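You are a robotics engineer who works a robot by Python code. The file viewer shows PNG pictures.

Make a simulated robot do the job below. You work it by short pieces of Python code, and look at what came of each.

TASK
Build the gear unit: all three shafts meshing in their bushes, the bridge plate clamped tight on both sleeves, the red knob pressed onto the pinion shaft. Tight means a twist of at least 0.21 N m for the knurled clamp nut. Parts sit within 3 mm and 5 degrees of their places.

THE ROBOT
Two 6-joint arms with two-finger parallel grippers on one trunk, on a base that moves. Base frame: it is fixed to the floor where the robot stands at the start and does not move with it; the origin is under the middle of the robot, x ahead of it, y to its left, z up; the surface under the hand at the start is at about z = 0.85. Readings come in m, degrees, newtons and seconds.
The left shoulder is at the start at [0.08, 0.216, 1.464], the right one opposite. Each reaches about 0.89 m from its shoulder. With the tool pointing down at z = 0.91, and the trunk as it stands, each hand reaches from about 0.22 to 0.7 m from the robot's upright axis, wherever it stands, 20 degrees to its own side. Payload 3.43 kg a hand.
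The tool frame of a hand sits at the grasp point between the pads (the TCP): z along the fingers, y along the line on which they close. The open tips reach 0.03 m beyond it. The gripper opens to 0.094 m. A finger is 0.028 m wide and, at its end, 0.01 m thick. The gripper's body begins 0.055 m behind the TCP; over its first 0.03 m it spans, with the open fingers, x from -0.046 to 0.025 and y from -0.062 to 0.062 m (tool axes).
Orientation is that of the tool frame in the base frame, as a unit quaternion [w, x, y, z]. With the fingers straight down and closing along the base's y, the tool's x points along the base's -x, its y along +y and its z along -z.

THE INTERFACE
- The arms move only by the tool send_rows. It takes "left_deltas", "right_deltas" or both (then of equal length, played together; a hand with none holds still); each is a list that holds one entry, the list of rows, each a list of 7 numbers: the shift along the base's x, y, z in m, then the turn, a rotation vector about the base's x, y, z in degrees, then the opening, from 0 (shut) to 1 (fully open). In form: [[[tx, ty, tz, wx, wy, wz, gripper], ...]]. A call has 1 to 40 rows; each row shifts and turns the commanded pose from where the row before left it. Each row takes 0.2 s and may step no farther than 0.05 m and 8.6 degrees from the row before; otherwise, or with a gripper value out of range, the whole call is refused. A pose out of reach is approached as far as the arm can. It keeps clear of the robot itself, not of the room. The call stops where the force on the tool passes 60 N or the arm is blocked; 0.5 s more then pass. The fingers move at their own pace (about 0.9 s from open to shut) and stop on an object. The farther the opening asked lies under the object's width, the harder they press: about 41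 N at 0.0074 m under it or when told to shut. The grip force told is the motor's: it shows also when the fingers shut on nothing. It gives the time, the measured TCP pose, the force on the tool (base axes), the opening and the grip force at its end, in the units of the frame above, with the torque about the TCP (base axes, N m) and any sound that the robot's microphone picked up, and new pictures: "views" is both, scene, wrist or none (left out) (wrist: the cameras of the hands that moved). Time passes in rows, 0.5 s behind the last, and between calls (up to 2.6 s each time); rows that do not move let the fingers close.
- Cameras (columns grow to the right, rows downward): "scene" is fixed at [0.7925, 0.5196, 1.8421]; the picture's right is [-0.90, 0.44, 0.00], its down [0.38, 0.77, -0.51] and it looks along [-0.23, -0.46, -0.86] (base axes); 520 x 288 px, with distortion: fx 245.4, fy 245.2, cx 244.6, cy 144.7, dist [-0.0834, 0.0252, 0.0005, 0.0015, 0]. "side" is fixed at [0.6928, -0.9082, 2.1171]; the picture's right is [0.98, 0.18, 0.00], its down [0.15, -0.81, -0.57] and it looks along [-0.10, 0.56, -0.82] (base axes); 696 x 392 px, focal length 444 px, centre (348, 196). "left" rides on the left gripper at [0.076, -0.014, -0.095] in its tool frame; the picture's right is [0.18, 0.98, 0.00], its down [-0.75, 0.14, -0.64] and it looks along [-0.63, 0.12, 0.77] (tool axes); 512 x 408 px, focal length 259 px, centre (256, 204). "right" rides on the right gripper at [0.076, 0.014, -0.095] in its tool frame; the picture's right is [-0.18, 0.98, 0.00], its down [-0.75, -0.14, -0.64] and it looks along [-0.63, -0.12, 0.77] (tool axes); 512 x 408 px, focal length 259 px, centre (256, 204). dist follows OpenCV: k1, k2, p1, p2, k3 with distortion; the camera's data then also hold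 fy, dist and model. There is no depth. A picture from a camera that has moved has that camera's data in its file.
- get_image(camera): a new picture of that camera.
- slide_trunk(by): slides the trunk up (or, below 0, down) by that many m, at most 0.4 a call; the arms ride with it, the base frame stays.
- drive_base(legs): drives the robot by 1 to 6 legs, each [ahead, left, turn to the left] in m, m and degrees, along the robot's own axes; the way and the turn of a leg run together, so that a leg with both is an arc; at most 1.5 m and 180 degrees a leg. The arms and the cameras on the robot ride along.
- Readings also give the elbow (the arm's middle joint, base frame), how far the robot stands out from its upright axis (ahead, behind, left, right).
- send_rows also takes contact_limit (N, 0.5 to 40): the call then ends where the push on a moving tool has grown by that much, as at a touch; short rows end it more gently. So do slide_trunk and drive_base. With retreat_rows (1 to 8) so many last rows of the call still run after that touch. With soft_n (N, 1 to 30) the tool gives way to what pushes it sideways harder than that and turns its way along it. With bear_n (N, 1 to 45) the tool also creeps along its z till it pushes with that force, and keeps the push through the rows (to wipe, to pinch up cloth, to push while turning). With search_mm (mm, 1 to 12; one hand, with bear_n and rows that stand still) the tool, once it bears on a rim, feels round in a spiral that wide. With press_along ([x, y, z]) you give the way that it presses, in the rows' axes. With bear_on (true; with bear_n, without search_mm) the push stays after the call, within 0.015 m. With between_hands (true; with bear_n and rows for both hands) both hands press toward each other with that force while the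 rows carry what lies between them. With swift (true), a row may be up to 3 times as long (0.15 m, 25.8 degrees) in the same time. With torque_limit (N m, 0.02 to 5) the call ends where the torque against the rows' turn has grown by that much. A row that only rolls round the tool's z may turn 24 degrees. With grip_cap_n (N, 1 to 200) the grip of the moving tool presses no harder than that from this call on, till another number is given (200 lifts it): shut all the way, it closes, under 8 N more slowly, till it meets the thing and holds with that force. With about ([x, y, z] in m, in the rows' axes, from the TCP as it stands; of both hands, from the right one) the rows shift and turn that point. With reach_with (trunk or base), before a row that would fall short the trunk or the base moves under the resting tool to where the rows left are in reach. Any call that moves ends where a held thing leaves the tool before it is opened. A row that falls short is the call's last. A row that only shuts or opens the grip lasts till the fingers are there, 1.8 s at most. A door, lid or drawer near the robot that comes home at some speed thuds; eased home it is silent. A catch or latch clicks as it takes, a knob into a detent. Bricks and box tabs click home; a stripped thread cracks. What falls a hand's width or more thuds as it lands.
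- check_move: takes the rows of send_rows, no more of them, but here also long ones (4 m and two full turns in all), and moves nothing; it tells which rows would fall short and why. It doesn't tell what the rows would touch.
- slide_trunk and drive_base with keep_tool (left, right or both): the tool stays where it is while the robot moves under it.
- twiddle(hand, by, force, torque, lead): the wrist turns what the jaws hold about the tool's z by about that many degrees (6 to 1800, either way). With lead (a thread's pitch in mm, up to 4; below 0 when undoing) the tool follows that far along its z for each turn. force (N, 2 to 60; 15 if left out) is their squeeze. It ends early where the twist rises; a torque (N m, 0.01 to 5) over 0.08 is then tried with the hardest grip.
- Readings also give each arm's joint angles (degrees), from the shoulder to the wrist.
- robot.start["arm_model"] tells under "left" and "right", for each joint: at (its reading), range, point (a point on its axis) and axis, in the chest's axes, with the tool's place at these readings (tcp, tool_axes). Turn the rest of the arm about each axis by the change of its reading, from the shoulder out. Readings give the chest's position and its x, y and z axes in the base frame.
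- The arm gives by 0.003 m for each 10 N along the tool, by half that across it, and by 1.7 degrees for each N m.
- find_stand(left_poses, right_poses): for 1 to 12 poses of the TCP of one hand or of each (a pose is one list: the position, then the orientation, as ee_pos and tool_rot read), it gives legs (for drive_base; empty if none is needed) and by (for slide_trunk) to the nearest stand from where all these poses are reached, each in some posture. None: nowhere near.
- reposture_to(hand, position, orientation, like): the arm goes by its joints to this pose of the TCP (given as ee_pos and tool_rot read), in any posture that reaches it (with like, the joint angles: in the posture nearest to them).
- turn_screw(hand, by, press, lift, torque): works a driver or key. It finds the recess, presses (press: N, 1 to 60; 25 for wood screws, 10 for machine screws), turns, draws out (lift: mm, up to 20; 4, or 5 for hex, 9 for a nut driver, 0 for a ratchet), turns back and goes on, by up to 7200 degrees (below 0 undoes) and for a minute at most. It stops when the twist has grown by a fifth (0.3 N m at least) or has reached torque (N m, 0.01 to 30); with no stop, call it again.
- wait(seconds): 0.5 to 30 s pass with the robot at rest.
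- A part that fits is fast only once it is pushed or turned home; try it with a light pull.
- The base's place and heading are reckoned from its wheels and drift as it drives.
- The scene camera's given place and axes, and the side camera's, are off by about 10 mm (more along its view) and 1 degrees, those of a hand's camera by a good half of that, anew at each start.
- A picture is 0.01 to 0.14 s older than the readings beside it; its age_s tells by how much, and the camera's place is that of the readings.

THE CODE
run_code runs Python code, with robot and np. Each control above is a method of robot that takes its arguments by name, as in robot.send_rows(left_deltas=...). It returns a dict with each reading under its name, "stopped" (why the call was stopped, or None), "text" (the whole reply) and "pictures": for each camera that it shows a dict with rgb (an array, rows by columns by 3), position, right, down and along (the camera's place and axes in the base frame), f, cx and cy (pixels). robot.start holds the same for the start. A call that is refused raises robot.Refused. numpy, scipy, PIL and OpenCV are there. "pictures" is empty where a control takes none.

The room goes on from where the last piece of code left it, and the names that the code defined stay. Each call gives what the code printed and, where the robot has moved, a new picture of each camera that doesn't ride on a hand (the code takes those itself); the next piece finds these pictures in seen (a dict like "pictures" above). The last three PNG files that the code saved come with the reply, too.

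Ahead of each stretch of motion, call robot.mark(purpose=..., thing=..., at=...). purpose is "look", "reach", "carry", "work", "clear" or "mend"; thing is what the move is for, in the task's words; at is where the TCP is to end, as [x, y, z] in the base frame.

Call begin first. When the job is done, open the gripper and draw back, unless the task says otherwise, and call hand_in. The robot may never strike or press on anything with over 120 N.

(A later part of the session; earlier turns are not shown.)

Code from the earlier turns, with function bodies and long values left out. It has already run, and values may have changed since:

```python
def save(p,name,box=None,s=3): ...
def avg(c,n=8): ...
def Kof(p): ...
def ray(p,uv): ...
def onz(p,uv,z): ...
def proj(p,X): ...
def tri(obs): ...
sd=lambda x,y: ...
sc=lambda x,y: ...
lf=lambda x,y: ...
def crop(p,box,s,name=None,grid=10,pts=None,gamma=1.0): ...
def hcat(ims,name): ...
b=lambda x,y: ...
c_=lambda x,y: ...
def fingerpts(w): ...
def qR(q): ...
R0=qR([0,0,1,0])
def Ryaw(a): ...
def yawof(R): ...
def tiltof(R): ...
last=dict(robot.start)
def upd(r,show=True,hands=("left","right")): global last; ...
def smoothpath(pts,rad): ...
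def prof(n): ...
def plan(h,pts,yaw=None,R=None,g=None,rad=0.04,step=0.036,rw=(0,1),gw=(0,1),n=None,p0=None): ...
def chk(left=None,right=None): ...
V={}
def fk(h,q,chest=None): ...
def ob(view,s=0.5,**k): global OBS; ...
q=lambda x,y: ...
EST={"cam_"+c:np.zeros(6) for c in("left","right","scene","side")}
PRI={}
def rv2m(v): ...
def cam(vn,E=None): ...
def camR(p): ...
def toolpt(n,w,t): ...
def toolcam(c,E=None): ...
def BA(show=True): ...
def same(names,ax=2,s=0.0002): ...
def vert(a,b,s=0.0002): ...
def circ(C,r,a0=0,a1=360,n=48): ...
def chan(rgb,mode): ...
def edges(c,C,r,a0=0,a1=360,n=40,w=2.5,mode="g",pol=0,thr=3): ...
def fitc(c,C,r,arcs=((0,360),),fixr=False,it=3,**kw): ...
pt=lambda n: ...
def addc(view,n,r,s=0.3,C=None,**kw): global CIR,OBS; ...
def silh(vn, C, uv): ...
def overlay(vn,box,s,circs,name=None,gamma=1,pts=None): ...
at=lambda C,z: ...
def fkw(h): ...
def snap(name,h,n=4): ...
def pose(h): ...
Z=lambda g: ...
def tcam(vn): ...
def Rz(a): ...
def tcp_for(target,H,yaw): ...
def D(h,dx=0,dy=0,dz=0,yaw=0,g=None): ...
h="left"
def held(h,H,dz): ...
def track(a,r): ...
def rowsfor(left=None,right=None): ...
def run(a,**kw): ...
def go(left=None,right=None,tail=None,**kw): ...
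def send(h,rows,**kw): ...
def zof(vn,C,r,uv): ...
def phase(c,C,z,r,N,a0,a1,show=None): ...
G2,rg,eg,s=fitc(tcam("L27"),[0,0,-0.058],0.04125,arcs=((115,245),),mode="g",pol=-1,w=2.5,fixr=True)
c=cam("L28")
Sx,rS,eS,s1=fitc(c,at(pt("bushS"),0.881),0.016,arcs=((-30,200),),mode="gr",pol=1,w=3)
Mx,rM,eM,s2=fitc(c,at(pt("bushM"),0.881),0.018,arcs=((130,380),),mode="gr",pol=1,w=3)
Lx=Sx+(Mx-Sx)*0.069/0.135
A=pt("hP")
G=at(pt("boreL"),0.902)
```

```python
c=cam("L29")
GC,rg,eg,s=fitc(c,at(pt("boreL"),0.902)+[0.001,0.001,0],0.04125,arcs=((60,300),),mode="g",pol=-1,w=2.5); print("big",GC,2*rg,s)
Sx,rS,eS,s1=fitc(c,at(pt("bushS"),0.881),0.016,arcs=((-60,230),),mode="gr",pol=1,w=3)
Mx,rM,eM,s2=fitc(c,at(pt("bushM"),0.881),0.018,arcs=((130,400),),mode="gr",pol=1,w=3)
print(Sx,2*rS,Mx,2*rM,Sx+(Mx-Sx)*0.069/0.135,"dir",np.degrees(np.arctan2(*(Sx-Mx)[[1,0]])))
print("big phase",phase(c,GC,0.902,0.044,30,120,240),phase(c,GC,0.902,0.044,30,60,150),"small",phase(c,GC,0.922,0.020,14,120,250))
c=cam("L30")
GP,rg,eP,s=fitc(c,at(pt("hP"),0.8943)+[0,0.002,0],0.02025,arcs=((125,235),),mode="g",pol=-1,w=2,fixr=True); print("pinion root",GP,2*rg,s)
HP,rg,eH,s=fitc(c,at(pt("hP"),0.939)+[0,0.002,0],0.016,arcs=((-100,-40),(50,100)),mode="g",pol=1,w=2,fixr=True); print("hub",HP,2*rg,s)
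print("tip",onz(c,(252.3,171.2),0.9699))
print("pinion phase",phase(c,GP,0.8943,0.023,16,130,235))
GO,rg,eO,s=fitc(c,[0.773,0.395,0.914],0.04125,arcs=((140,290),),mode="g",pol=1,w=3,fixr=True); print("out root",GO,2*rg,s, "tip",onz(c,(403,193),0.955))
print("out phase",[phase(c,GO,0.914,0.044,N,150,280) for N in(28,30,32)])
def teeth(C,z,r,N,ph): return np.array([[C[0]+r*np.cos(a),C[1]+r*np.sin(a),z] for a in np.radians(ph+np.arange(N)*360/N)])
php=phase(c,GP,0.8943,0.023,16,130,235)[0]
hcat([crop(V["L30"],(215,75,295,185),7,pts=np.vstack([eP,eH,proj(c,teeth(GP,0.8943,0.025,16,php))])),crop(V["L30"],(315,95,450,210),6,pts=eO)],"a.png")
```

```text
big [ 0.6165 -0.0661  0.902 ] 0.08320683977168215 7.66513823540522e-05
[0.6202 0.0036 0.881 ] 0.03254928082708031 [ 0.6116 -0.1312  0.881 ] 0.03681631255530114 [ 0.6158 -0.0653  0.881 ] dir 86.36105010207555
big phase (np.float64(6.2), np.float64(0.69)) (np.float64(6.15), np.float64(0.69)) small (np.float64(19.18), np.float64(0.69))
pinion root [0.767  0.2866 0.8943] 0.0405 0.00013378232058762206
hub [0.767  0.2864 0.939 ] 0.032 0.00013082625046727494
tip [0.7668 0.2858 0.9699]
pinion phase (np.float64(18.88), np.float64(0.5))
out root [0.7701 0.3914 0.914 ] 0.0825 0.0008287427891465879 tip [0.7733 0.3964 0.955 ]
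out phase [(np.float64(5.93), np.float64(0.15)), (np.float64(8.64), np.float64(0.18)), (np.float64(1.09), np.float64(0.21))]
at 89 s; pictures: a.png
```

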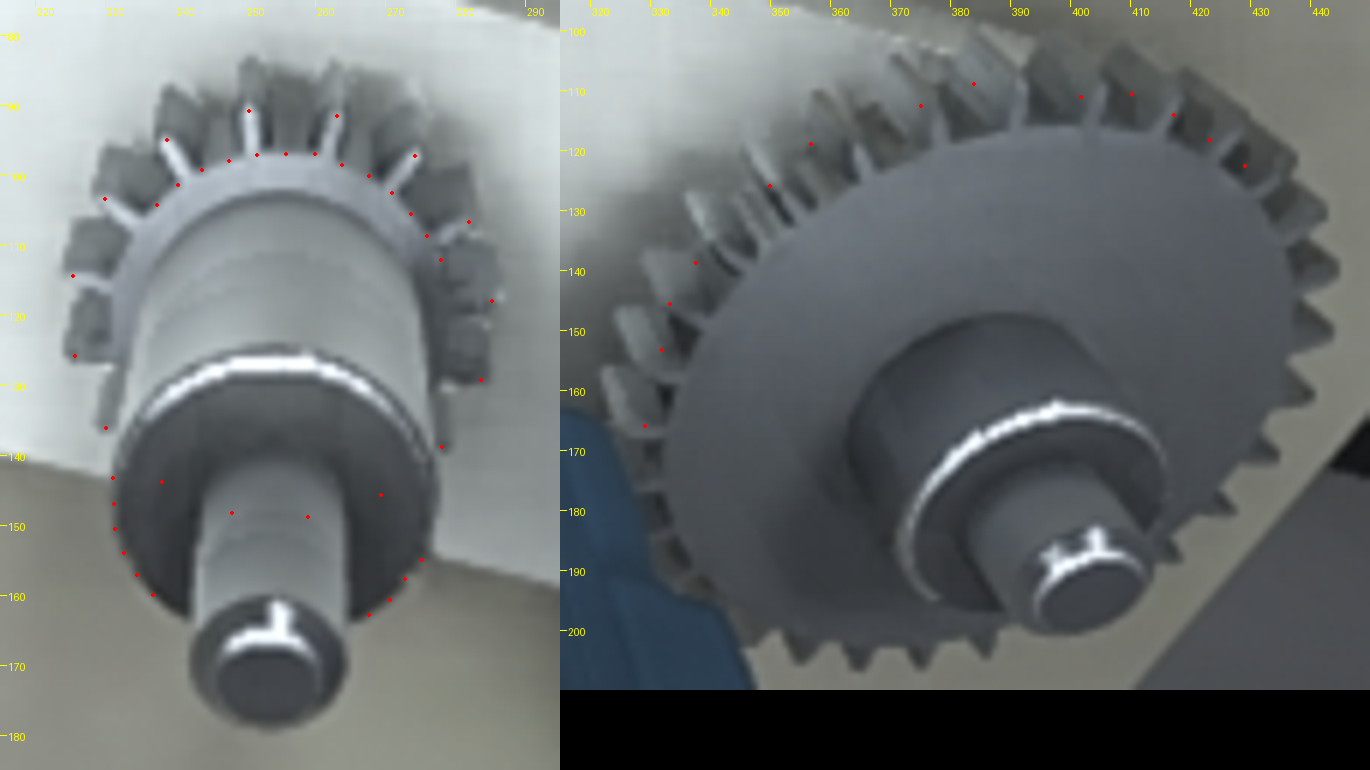

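```python
A=np.array([0.767,0.2864,0.952])
r=go(left=dict(pts=[at(A,0.985),A],yaw=0,g=0.52,step=0.018),tail=dict(left=[Z(0.52),Z(0)]))
snap("L31","left"); zP=pose(h)[0][2]
if 0.029<last["left_width"]<0.034:
    robot.mark(purpose="carry",thing="pinion shaft",at=list(at(pt("boreS"),0.96)))
    r=send(h,[D(h,dz=z) for z in(0.004,0.008,0.012,0.014,0.012)],contact_limit=20)
    if r["stopped"] is None:
        go(left=dict(pts=[[0.755,-0.005,1.003],[0.620,0.002,0.994]],yaw=4.1,rad=0.08,step=0.03),tail=dict(left=[Z(0)]*2))
        snap("L32","left")
        overlay("L32",(0,0,512,280),2.5,[(pt("bushS"),0.016),(pt("bushM"),0.018),(at(pt("boreL"),0.902),0.04125),(pt("studLbot"),0.004),(pt("studLtop"),0.004)],"a.png")
```

```text
t 90.9 stopped: None chest [0.2409, 0.0005, 1.5028]
  left [0.768, 0.283, 0.9532] yaw 0.1 tilt [0.11 0.11] w 0.0325 gf 41.0 F [-0.6, 0.6, 1.2] T [0.03, 0.05, 0.02] q [8.9, 15.4, 0.0, 80.3, -0.1, -95.7, -8.6]
  | left joints allow a turn about the tool's z of: [160.0, -180.0]
  fk left [0.7673 0.2853 0.9532] yaw 0.21 tilt [-0.01  0.09]
t 93.4 stopped: None chest [0.2424, -0.0014, 1.5029]
  left [0.7682, 0.2854, 1.0009] yaw 0.1 tilt [0.11 0.11] w 0.0325 gf 41.3 F [-0.1, 0.1, -6.0] T [0.01, -0.03, -0.01] q [9.0, 15.8, 0.0, 88.6, -0.1, -104.4, -8.7]
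  | left joints allow a turn about the tool's z of: [160.0, -180.0]
  fk left [0.7678 0.284  1.0022] yaw 0.22 tilt [-0.05  0.08]
t 97.5 stopped: None chest [0.2423, -0.0005, 1.5034]
  left [0.6213, 0.0017, 0.9922] yaw 3.9 tilt [ 0.13 -0.34] w 0.0325 gf 40.9 F [0.0, 0.0, -6.3] T [0.0, -0.02, -0.07] q [-35.3, 2.3, 0.0, 104.6, 0.1, -106.6, 39.3]
  | left joints allow a turn about the tool's z of: [210.0, -130.0]
  fk left [0.6212 0.002  0.9947] yaw 3.86 tilt [ 0.17 -0.24]
at 98 s; pictures: scene, side, a.png
```

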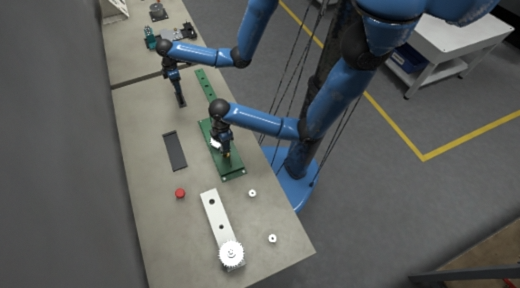

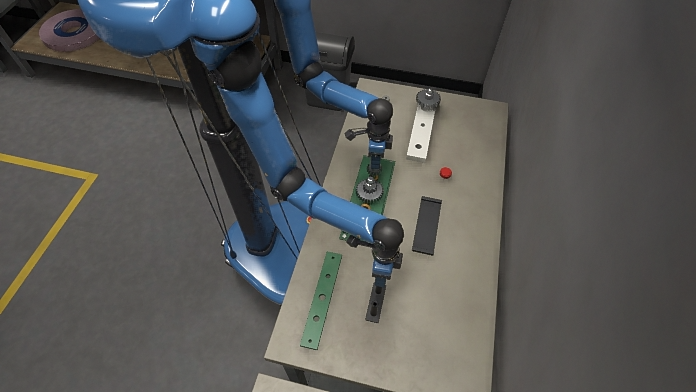

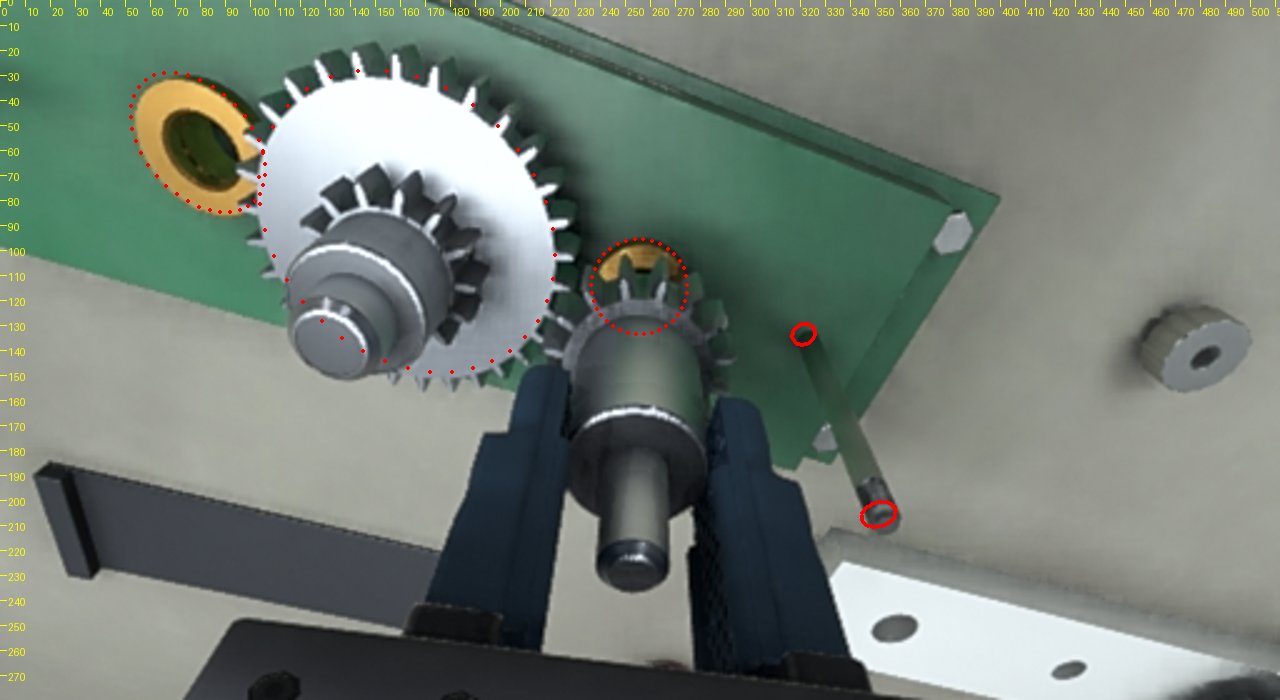

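```python
c=cam("L32")
GC,rg,eg,s=fitc(c,at(pt("boreL"),0.902)+[0.001,0.001,0],0.04125,arcs=((60,290),),mode="g",pol=-1,w=2.5); print("big",GC,2*rg,s)
Mx,rM,eM,s2=fitc(c,at(pt("bushM"),0.881),0.018,arcs=((150,400),),mode="gr",pol=1,w=3); print("M",Mx,2*rM)
Sx,rS,eS,s1=fitc(c,at(pt("bushS"),0.881)+[0.001,0,0],0.016,arcs=((140,235),),mode="gr",pol=1,w=2,fixr=True); print("S",Sx,s1,len(eS),"from big",GC[:2]+0.069*np.array([np.cos(np.radians(86.4)),np.sin(np.radians(86.4))]))
dzP=0.8943-zP
G2,rg,e2,s=fitc(tcam("L32"),[0,0,dzP],0.02025,arcs=((125,235),),mode="g",pol=-1,w=2,fixr=True); print("held root",G2,s)
print("held tip",onz(tcam("L32"),(253.3,228.3),0.9699-zP))
G3=held(h,G2,dzP); print("gear in world",G3,"journal",held(h,G2,-0.10))
phC=phase(c,GC,0.902,0.044,30,70,200); phP=phase(c,G3,G3[2],0.023,16,140,235); print(phC,phP)
a_=((86.4-phC[0])%12)/12; b_=((266.4-phP[0])%22.5)/22.5; print("mesh sum",(a_+b_)%1)
crop(V["L32"],(200,80,310,170),9,"a.png",pts=np.vstack([eg,eS,e2,proj(c,teeth(G3,G3[2],0.025,16,phP[0])),proj(c,teeth(GC,0.902,0.046,30,phC[0]))]),gamma=0.8)
```

```text
big [ 0.6171 -0.0671  0.902 ] 0.08350189948046813 0.000112947865090915
M [ 0.6124 -0.1326  0.881 ] 0.036470055033156604
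S [0.6202 0.003  0.881 ] 8.507723618667886e-05 11 from big [0.6214 0.0017]
held root [-0.0006  0.0005 -0.0589] 7.921316892792215e-05
held tip [-0.0016  0.0001  0.0167]
gear in world [0.6207 0.0022 0.9359] journal [0.6209 0.002  0.8947]
(np.float64(6.2), np.float64(0.69)) (np.float64(22.19), np.float64(0.69))
mesh sum 0.5371111111111104
at 98 s; pictures: a.png
```

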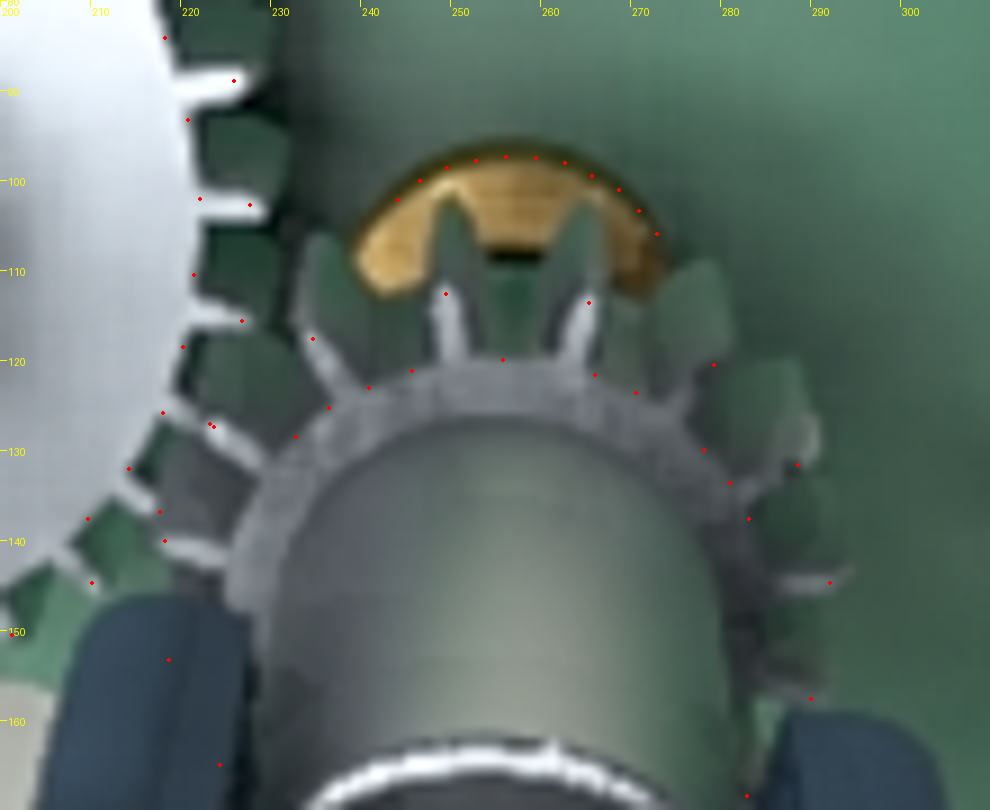

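```python
r=send(h,[D(h,-0.0004,0.0005,-0.002,0.5),D(h,-0.0001,0.0001,-0.003,0.3)]+[D(h,dz=-0.003)]*4+[D(h,dz=-0.004)]*4+[D(h,dz=-0.002)],contact_limit=7)
snap("L33","left")
crop(V["L33"],(100,20,330,190),5,"a.png",gamma=0.8)
```

```text
t 100.1 stopped: None chest [0.2418, -0.0004, 1.5035]
  left [0.6206, 0.0032, 0.9603] yaw 4.7 tilt [ 0.12 -0.11] w 0.0325 gf 40.3 F [2.6, -0.3, -0.6] T [-0.02, -0.16, 0.0] q [-35.3, 1.5, 0.0, 99.6, 0.0, -100.9, 40.2]
  | left joints allow a turn about the tool's z of: [210.0, -130.0]
  fk left [0.6201 0.0031 0.9622] yaw 4.79 tilt [ 0.16 -0.11]
at 100 s; pictures: scene, side, a.png
```

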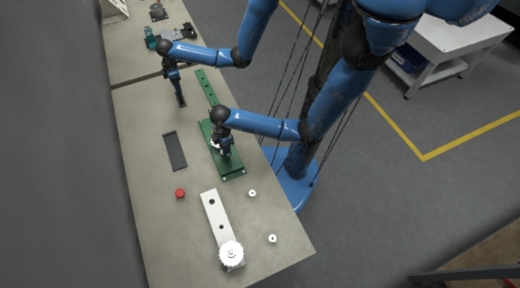

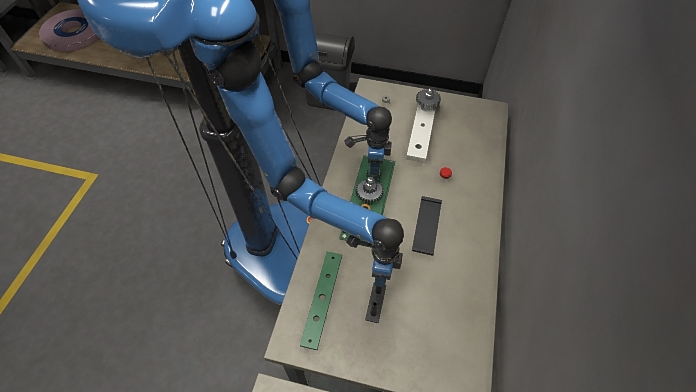

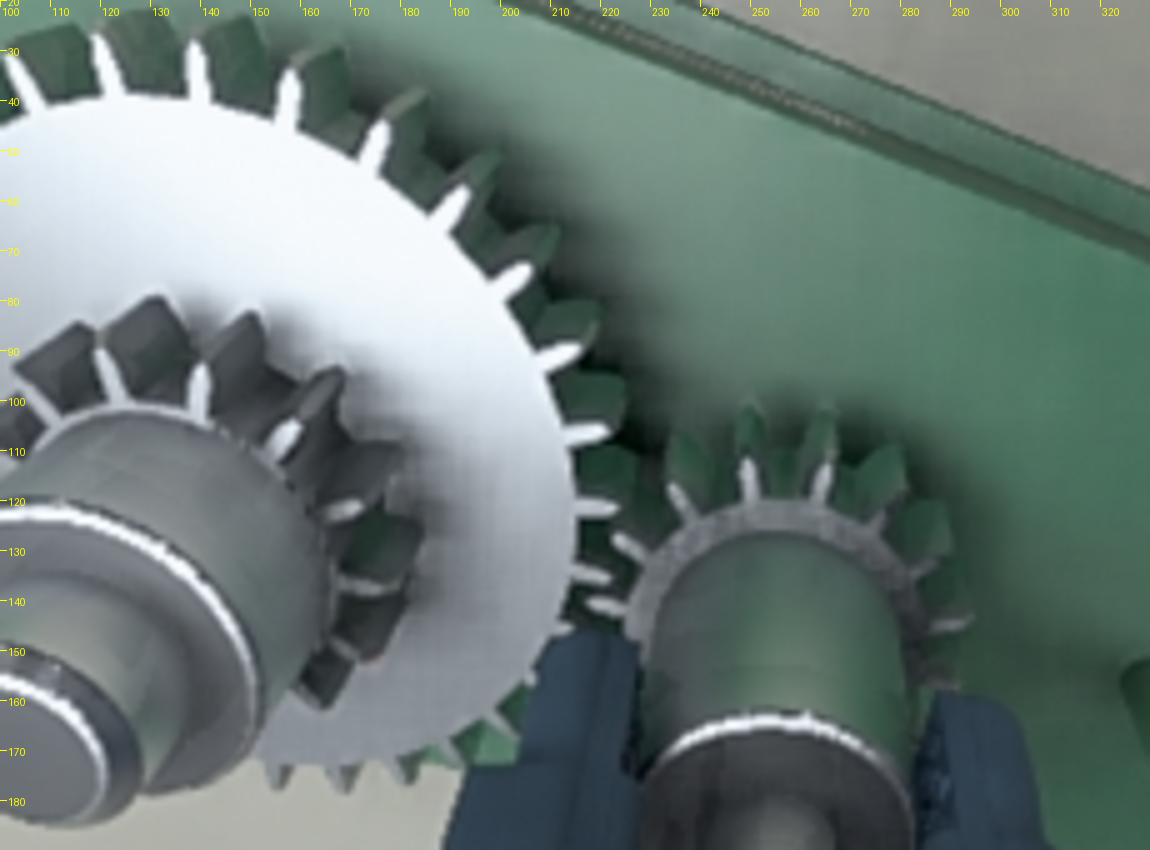

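```python
robot.mark(purpose="clear",thing="pinion shaft",at=list(at(pt("boreS"),1.02)))
r=send(h,[D(h,g=0.52),D(h,dz=0.012,g=0.52),D(h,dz=0.028,g=0.52),D(h,dz=0.02,g=0.52)])
snap("L34","left")
A=np.array([0.7735,0.396,0]); robot.mark(purpose="reach",thing="output shaft",at=list(at(A,0.952)))
go(left=dict(pts=[[0.71,0.05,1.028],at(A,1.02),at(A,1.0)],yaw=10,g=0.58,rad=0.07),tail=dict(left=[Z(0.58)]))
snap("L35","left")
crop(V["L34"],(80,20,400,200),4,"a.png")
overlay("L35",(170,40,340,200),6,[(at(A,0.955),0.006),(at(A,0.914),0.04125)],"b.png")
```

```text
t 102.2 stopped: None chest [0.2413, -0.0011, 1.5024]
  left [0.6205, 0.0045, 1.0197] yaw 4.7 tilt [-0.11 -0.12] w 0.0493 gf 0.1 F [0.2, -0.3, 0.0] T [0.01, 0.05, 0.0] q [-34.9, 3.1, 0.0, 108.5, 0.1, -111.6, 39.8]
  | left joints allow a turn about the tool's z of: [210.0, -130.0]
  fk left [0.6205 0.0045 1.0202] yaw 4.75 tilt [-0.05 -0.07]
t 106.5 stopped: None chest [0.2414, -0.0009, 1.5024]
  left [0.7732, 0.3943, 0.9992] yaw 10.2 tilt [-0.01  0.11] w 0.0542 gf 0.2 F [0.5, 0.4, 0.2] T [0.0, 0.01, 0.0] q [21.9, 21.3, 0.0, 80.0, -0.1, -101.1, -11.6]
  | left joints allow a turn about the tool's z of: [160.0, -180.0]
  fk left [0.7722 0.3951 0.9993] yaw 10.21 tilt [0.15 0.17]
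at 107 s; pictures: scene, side, a.png, b.png
```

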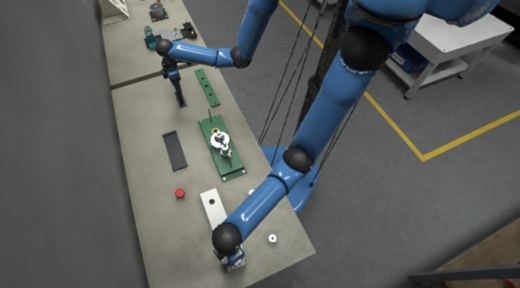

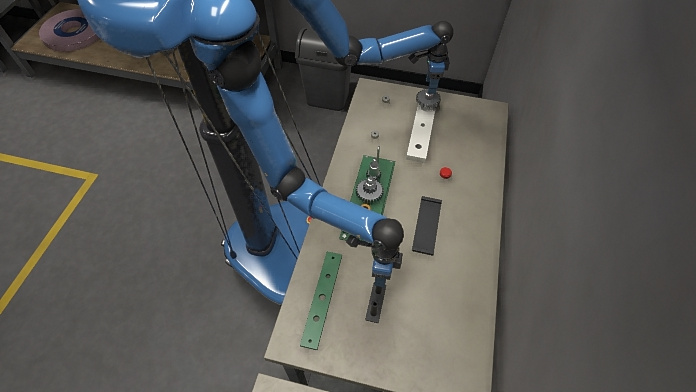

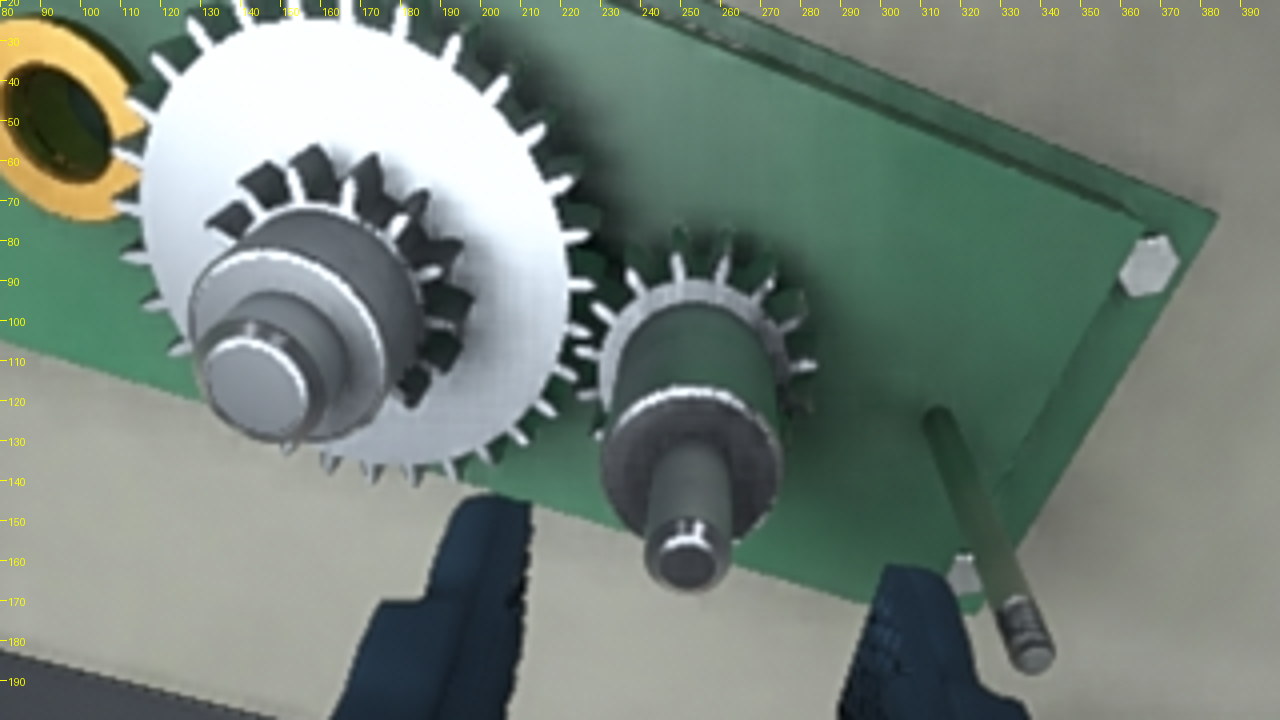

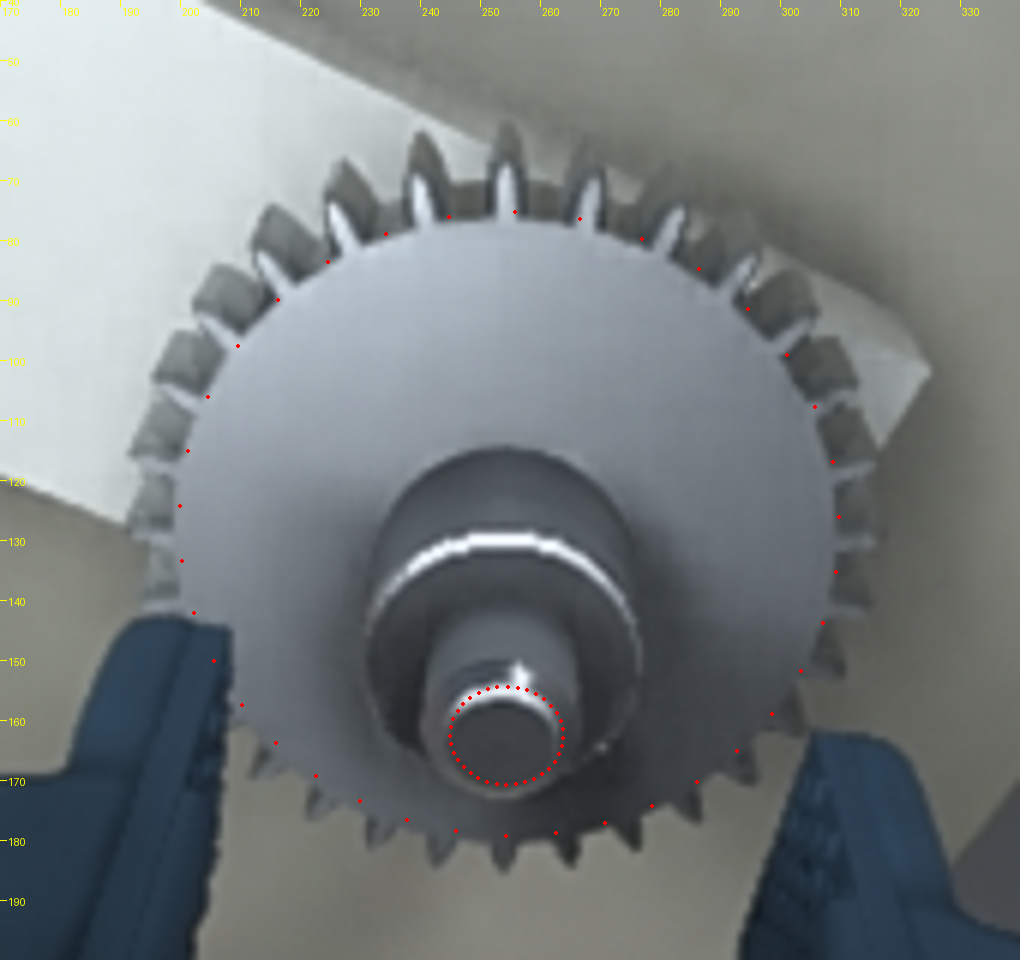

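```python
c=cam("L34")
GC,rg,eg,s=fitc(c,at(pt("boreL"),0.902)+[0.001,0.001,0],0.04125,arcs=((60,140),(220,290)),mode="g",pol=-1,w=2.5); print("big",GC,2*rg,s)
phs=phase(c,GC,0.9225,0.020,14,90,215); print("big phase",phase(c,GC,0.902,0.044,30,70,160),"small",phs)
print("small earlier",phase(cam("L33"),fitc(cam("L33"),GC,0.04125,arcs=((90,260),),mode="g",pol=-1,w=2.5)[0],0.9225,0.020,14,90,215))
pa=proj(c,teeth(GC,0.9225,0.022,14,phs[0]))
c=cam("L35")
GO,rg,eO,s=fitc(c,[0.7738,0.396,0.9145],0.04125,arcs=((100,280),),mode="g",pol=-1,w=2.5); print("out root",GO,2*rg,s, "tip",onz(c,(253.3,164),0.955))
print(zof("L35",GO,0.016,(253.5,114.2)),zof("L35",GO,0.016,(253.5,128)))
phO=phase(c,GO,0.9145,0.044,30,120,260); print("out phase",phO)
a_=((266.4-phs[0])%(360/14))/(360/14); need=(86.4-12*((0.5-a_)%1))%12; print("need",need,"turn",(need-phO[0])%12)
hcat([crop(V["L34"],(120,45,210,135),7,pts=pa),crop(V["L35"],(185,55,325,190),5,pts=np.vstack([eO,proj(c,teeth(GO,0.9145,0.046,30,phO[0]))]))],"a.png")
```

```text
big [ 0.6165 -0.0667  0.902 ] 0.0829752531960325 7.044675180446517e-05
big phase (np.float64(6.3), np.float64(0.69)) small (np.float64(19.59), np.float64(0.69))
small earlier (np.float64(19.42), np.float64(0.67))
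out root [0.7744 0.3957 0.9145] 0.08290492543338243 8.02057864097938e-05 tip [0.7746 0.3956 0.955 ]
(np.float64(0.9134), np.float64(-157.9)) (np.float64(0.937), np.float64(-158.9))
out phase (np.float64(8.48), np.float64(0.59))
need 3.5779999999999887 turn 7.097999999999988
at 107 s; pictures: a.png
```

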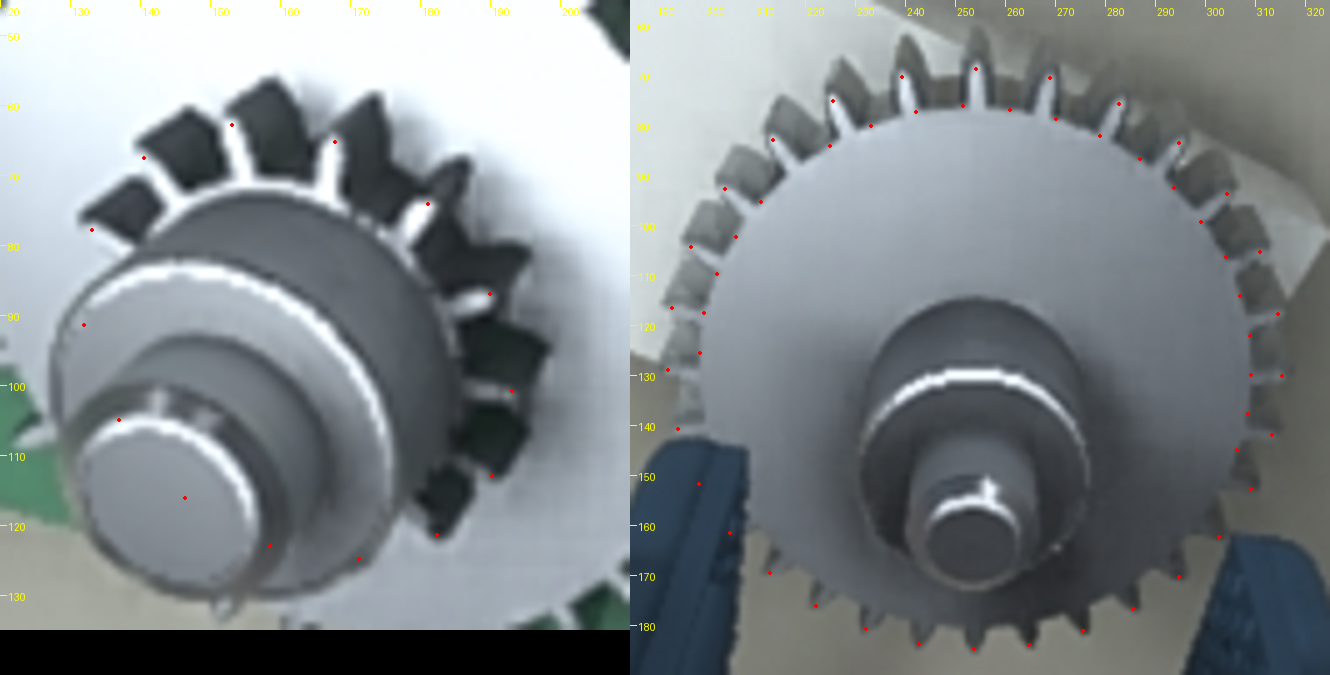

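```python
A=np.array([0.7742,0.3956,0.952])
r=go(left=dict(pts=[at(A,0.98),A],yaw=10.2,g=0.52,step=0.018),tail=dict(left=[Z(0.52),Z(0)]))
snap("L36","left"); zO=pose(h)[0][2]
if 0.029<last["left_width"]<0.034:
    robot.mark(purpose="carry",thing="output shaft",at=list(at(pt("boreM"),0.96)))
    r=send(h,[D(h,dz=z) for z in(0.004,0.008,0.012,0.014,0.012)],contact_limit=20)
    if r["stopped"] is None:
        go(left=dict(pts=[[0.775,0.30,1.022],[0.75,-0.14,1.022],[0.6125,-0.1335,1.02]],yaw=-18.7,rad=0.09,step=0.033),tail=dict(left=[Z(0)]*2))
        snap("L37","left")
        overlay("L37",(0,0,512,280),2.5,[(pt("bushM"),0.018),(at(pt("boreL"),0.902),0.04125),(pt("studRbot"),0.004),(pt("studRtop"),0.004)],"a.png")
```

```text
t 108.6 stopped: None chest [0.2411, -0.001, 1.5024]
  left [0.7754, 0.3948, 0.9511] yaw 10.2 tilt [-0.11 -0.01] w 0.0322 gf 40.9 F [-1.3, -0.4, 1.4] T [0.0, -0.01, -0.02] q [21.8, 21.9, 0.0, 70.4, 0.0, -92.5, -11.5]
  | left joints allow a turn about the tool's z of: [160.0, -180.0]
  fk left [0.7744 0.3947 0.951 ] yaw 10.19 tilt [-0.18 -0.07]
t 111.7 stopped: None chest [0.2431, 0.0013, 1.5027]
  left [0.7758, 0.3954, 1.0026] yaw 10.2 tilt [-0.11 -0.01] w 0.0322 gf 41.1 F [-0.2, -1.3, -11.6] T [-0.03, -0.03, 0.0] q [21.7, 21.7, 0.0, 80.1, 0.0, -101.9, -11.4]
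  | left joints allow a turn about the tool's z of: [160.0, -180.0]
  fk left [0.775  0.3953 1.0027] yaw 10.19 tilt [-0.16 -0.08]
t 118.3 stopped: None chest [0.2427, -0.0026, 1.503]
  left [0.6116, -0.1327, 1.0186] yaw -18.6 tilt [0.36 0.06] w 0.0322 gf 41.1 F [-0.2, -0.4, -12.3] T [-0.03, -0.01, 0.0] q [-50.2, 16.4, 0.0, 91.0, -0.3, -107.2, 31.5]
  | left joints allow a turn about the tool's z of: [200.0, -140.0]
  fk left [ 0.6122 -0.1345  1.0203] yaw -18.72 tilt [0.3  0.06]
at 118 s; pictures: scene, side, a.png
```

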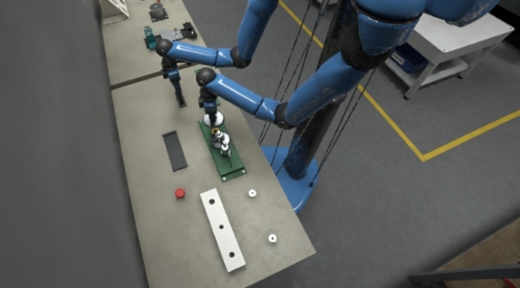

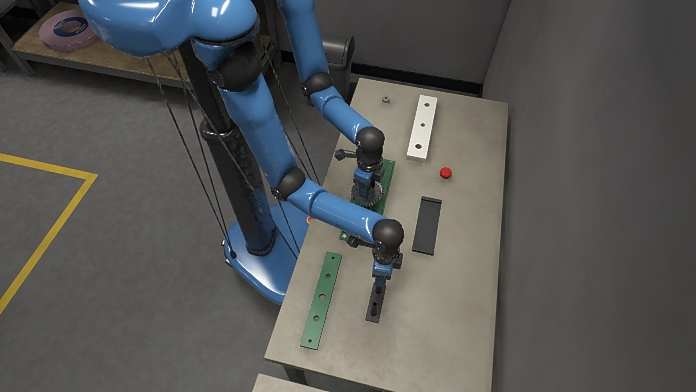

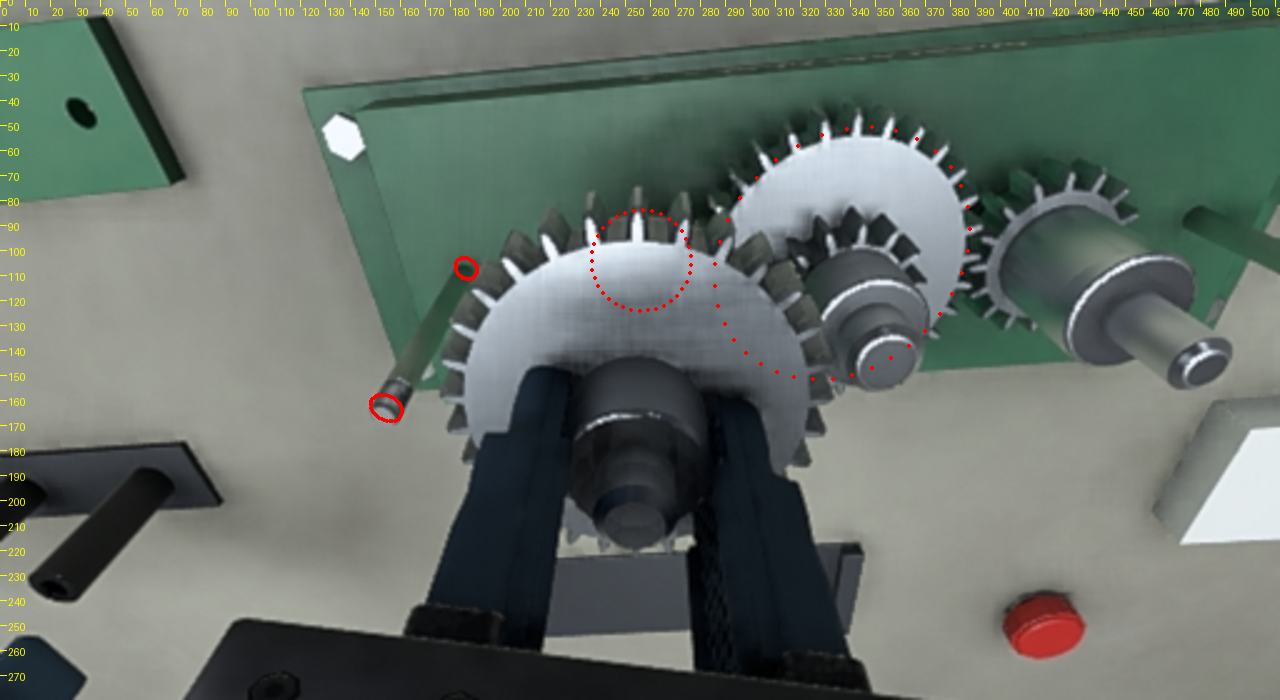

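```python
EST["p_gA"]=at(pt("boreL"),0.902); EST["r_gA"]=np.array([0.0414]); PRI["gA"]=lambda E:np.r_[(E["p_gA"][:2]-E["p_bushL"][:2])/0.0003]
o1=np.array([0.0013,0.0005,0])
addc("L27","bushS",0.016,C=pt("bushS")+o1,arcs=((-30,200),),mode="gr",pol=1,w=3);addc("L27","bushM",0.018,C=pt("bushM")+o1,arcs=((130,380),),mode="gr",pol=1,w=3)
addc("L29","bushS",0.016,C=pt("bushS")+o1,arcs=((-60,230),),mode="gr",pol=1,w=3);addc("L29","bushM",0.018,C=pt("bushM")+o1,arcs=((130,400),),mode="gr",pol=1,w=3)
addc("L29","gA",0.04125,C=pt("gA")+o1,arcs=((60,300),),mode="g",pol=-1,w=2.5)
addc("L32","gA",0.04125,C=pt("gA")+o1,arcs=((60,290),),mode="g",pol=-1,w=2.5);addc("L32","bushM",0.018,C=pt("bushM")+o1,arcs=((150,400),),mode="gr",pol=1,w=3)
addc("L34","gA",0.04125,C=pt("gA")+o1,arcs=((60,140),(220,290)),mode="g",pol=-1,w=2.5)
e37=addc("L37","gA",0.04125,C=pt("gA")+[0.002,-0.001,0],arcs=((60,235),),mode="g",pol=-1,w=3)
ob("L34",0.5,studLtop=(338.3,183.8),boltLn=(367,86.5),flLn=(384.5,73.3),tipP=(252,161),tipC=(144.2,116))
ob("L32",0.5,boltLn=q(953,234),flLn=q(1001,198),tipC=q(331,341),nut1=q(1205,355),studLtop=q(883,521))
ob("L27",0.5,flLn=q(1183,181),topRf=q(204,371),topLf=q(979,476),studLtop=q(1158,534))
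ob("L29",0.5,tipC=(255.2,156),topLf=(388.5,177.7))
hcat([crop(V["L37"],(115,25,200,180),5),crop(V["L37"],(320,100,500,165),5)],"a.png")
dzO=0.9145-zO
G2,rg,e2,s=fitc(tcam("L37"),[0,0,dzO],0.04125,arcs=((110,250),),mode="g",pol=-1,w=2.5); print("held root",G2,2*rg,s)
print("held tip",onz(tcam("L37"),(254.3,210.3),0.955-zO))
```

```text
L27 bushS [0.6207 0.0028 0.8809] dia 0.0324 27 sd 0.14 mm
L27 bushM [ 0.6119 -0.1319  0.8823] dia 0.0363 28 sd 0.12 mm
L29 bushS [0.6202 0.0036 0.8809] dia 0.0325 36 sd 0.12 mm
L29 bushM [ 0.6112 -0.1308  0.8823] dia 0.0366 32 sd 0.18 mm
L29 gA [ 0.6165 -0.0661  0.902 ] dia 0.0832 26 sd 0.08 mm
L32 gA [ 0.6171 -0.0671  0.902 ] dia 0.0835 26 sd 0.12 mm
L32 bushM [ 0.612  -0.1319  0.8823] dia 0.0363 30 sd 0.10 mm
L34 gA [ 0.6165 -0.0667  0.902 ] dia 0.0830 16 sd 0.09 mm
L37 gA [ 0.6175 -0.0682  0.902 ] dia 0.0834 18 sd 0.09 mm
held root [-0.0005  0.0004 -0.0365] 0.0829731251632159 0.00011174087341430737
held tip [-0.0012  0.0005  0.004 ]
at 118 s; pictures: a.png
```

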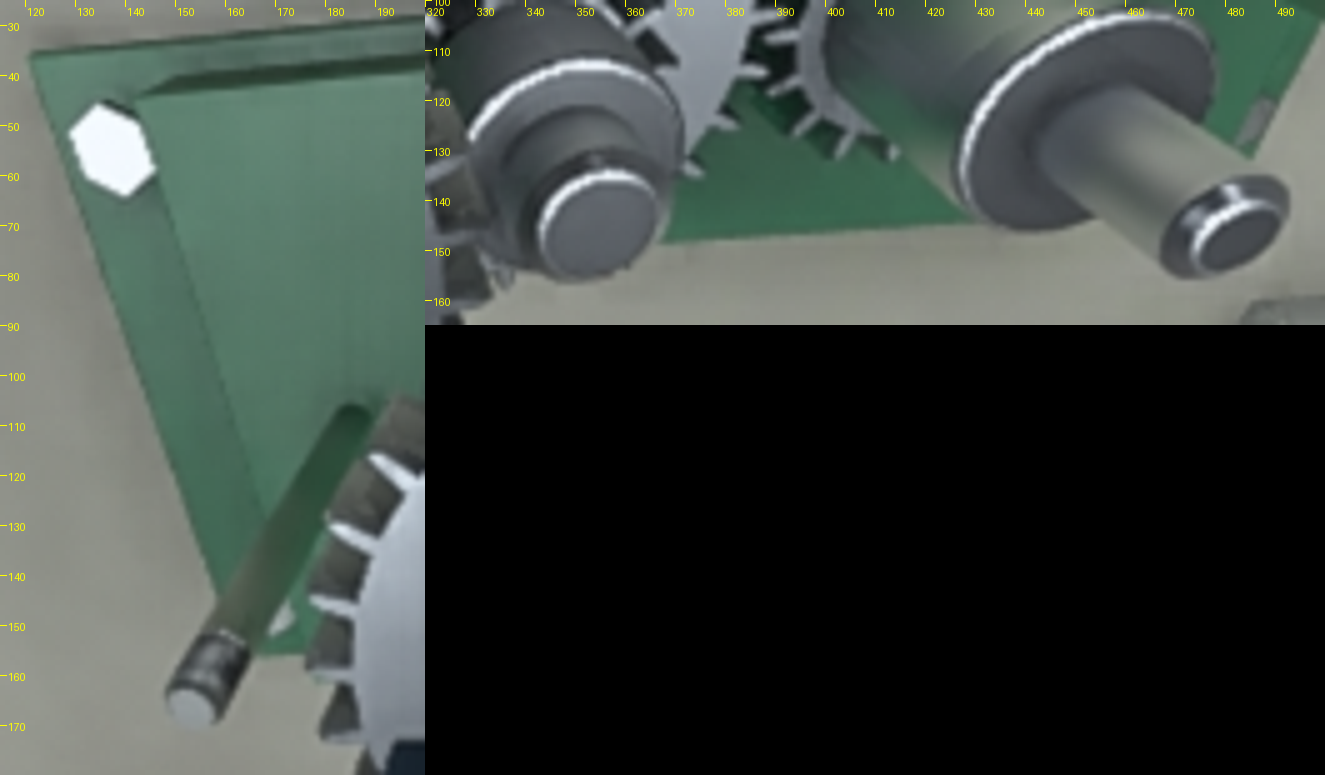

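```python
ob("L37",0.5,boltRn=(137.3,54.8),flRn=(120.8,35.3),studRtop=(153.2,166.3),tipC=(354.8,145),tipP=(482.3,147),ph1=q(81,113),plLf=q(171,186))
ob("L37",0.8,studRbot=(184.7,109.3))
import time; t0=time.time()
BA(["cam_l","p_bore","p_bushS","p_bushM","p_bushL","_gA","p_stud","tip","v_L3","p_ph","nut"]); print(time.time()-t0)
def heldv(v,H,dz):
    p,R=V[v]["fk"]; e=EST["v_"+v]; return p+e[:3]+rv2m(e[3:])@R@R0.T@np.array([H[0],H[1],dz])
print("offset",pt("bushM")-heldv("L37",G2,-0.10), "gear",pt("bushM")-heldv("L37",G2,dzO))
c=cam("L37"); G3=heldv("L37",G2,dzO)
phO=phase(c,G3,G3[2],0.044,30,110,230); phs2=phase(c,pt("gA"),0.9235,0.020,14,100,200); print(phO,phs2,phase(c,pt("gA"),pt("gA")[2],0.044,30,70,200))
print("mesh sum",(((266.4-phs[0])%(360/14))/(360/14)+((86.4-phO[0])%12)/12)%1)
```

```text
cost 161.3 n 1438 outliers [('L0', 'bushC', array([-1.2,  1.2])), ('L12', 'knob', array([-0.1,  2.2])), ('si0', 'shP', array([0. , 1.4])), ('L3', 'f1', array([-0.9,  1.1])), ('R3', 'f0', array([0.9, 1.2]))]
cam_left [ 0.0074  0.0004 -0.0039 -0.0003 -0.0026 -0.0045] sd mm [0.3 0.2 0.7 1.5 1.1 0.9]
p_boreS [0.6194 0.0024 0.8736] sd mm [0.3 0.3 0.8]
p_boreL [ 0.6151 -0.0666  0.8735] sd mm [0.3 0.2 0.8]
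p_boreM [ 0.6111 -0.1325  0.8736] sd mm [0.3 0.3 0.8]
p_studLtop [0.6233 0.0642 0.9737] sd mm [0.4 0.3 0.8]
p_studLbot [0.6233 0.0643 0.8735] sd mm [0.4 0.4 0.8]
p_studRtop [ 0.6071 -0.1989  0.9738] sd mm [0.4 0.4 0.8]
p_studRbot [ 0.6071 -0.1989  0.8736] sd mm [0.4 0.4 0.8]
p_nut1 [0.5939 0.2141 0.8672] sd mm [0.5 0.5 1.1]
p_nut2 [0.6095 0.4105 0.8672] sd mm [0.7 0.9 1.1]
p_ph1 [ 0.5396 -0.3172  0.8592] sd mm [0.5 0.7 1.1]
p_ph2 [ 0.537  -0.3797  0.8592] sd mm [1.5 1.7 1.1]
p_ph3 [ 0.5332 -0.4486  0.8592] sd mm [0.9 1.  1.1]
p_ph4 [ 0.5308 -0.5149  0.8592] sd mm [0.9 1.2 1.1]
p_ph5 [ 0.5272 -0.5802  0.8592] sd mm [0.9 1.4 1.1]
v_L3 [-0.0003  0.0001 -0.0003 -0.      0.0001 -0.    ] sd mm [0.4 0.3 0.5 1.  1.  1. ]
p_bushS [0.6195 0.0021 0.8811] sd mm [0.3 0.3 0.9]
p_bushL [ 0.6151 -0.0666  0.881 ] sd mm [0.3 0.2 0.9]
p_bushM [ 0.6109 -0.1325  0.8823] sd mm [0.3 0.3 0.9]
p_gA [ 0.6154 -0.0673  0.9035] sd mm [0.4 0.2 1. ]
r_gA [0.0413] sd mm [0.2]
p_tipP [0.6185 0.0021 0.9793] sd mm [0.6 0.5 1.1]
p_tipC [ 0.615  -0.0675  0.9639] sd mm [0.5 0.3 1. ]
v_L32 [-0.0004 -0.0007 -0.0007 -0.      0.0003  0.0001] sd mm [0.2 0.3 0.3 0.9 1.  0.8]
v_L34 [-0.0001 -0.0007  0.0002 -0.0001  0.0001 -0.0002] sd mm [0.3 0.3 0.3 0.9 1.  0.9]
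v_L37 [-0.0008  0.0012 -0.0007  0.0006  0.      0.    ] sd mm [0.3 0.4 0.4 1.  1.  0.9]
50.42330837249756
offset [-0.0007  0.0002 -0.0374] gear [-0.0004  0.0003 -0.1009]
(np.float64(3.49), np.float64(0.64)) (np.float64(17.99), np.float64(0.7)) (np.float64(6.38), np.float64(0.7))
mesh sum 0.507333333333333
at 118 s; pictures: none, as the robot has not moved
```

```python
r=send(h,[D(h,-0.0004,0.0002,-0.004),D(h,-0.0002,0,-0.005)]+[D(h,dz=-0.005)]*4+[D(h,dz=-0.004)]*8+[D(h,dz=-0.002)],contact_limit=7)
snap("L38","left")
crop(V["L38"],(150,20,512,240),3.5,"a.png",gamma=0.8)
```

```text
t 122.1 stopped: stopped in row 15 (left hand): the force on the tool changed by as much as was asked; the commanded pose now lies on the row's line, as far along as the tool got chest [0.2426, -0.0024, 1.5029]
  left [0.6131, -0.1348, 0.9587] yaw -18.6 tilt [-0.08  0.24] w 0.0322 gf 40.8 F [-0.1, 0.8, -11.2] T [-0.03, 0.0, 0.0] q [-50.1, 15.8, 0.0, 81.1, -0.1, -96.9, 31.5]
  | left joints allow a turn about the tool's z of: [200.0, -140.0]
  | stopped in row 15 (left hand): the force on the tool changed by as much as was asked; the commanded pose now lies on the row's line, as far along as the tool got
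  fk left [ 0.613  -0.1354  0.9605] yaw -18.70 tilt [0.03 0.08]
at 122 s; pictures: scene, side, a.png
```

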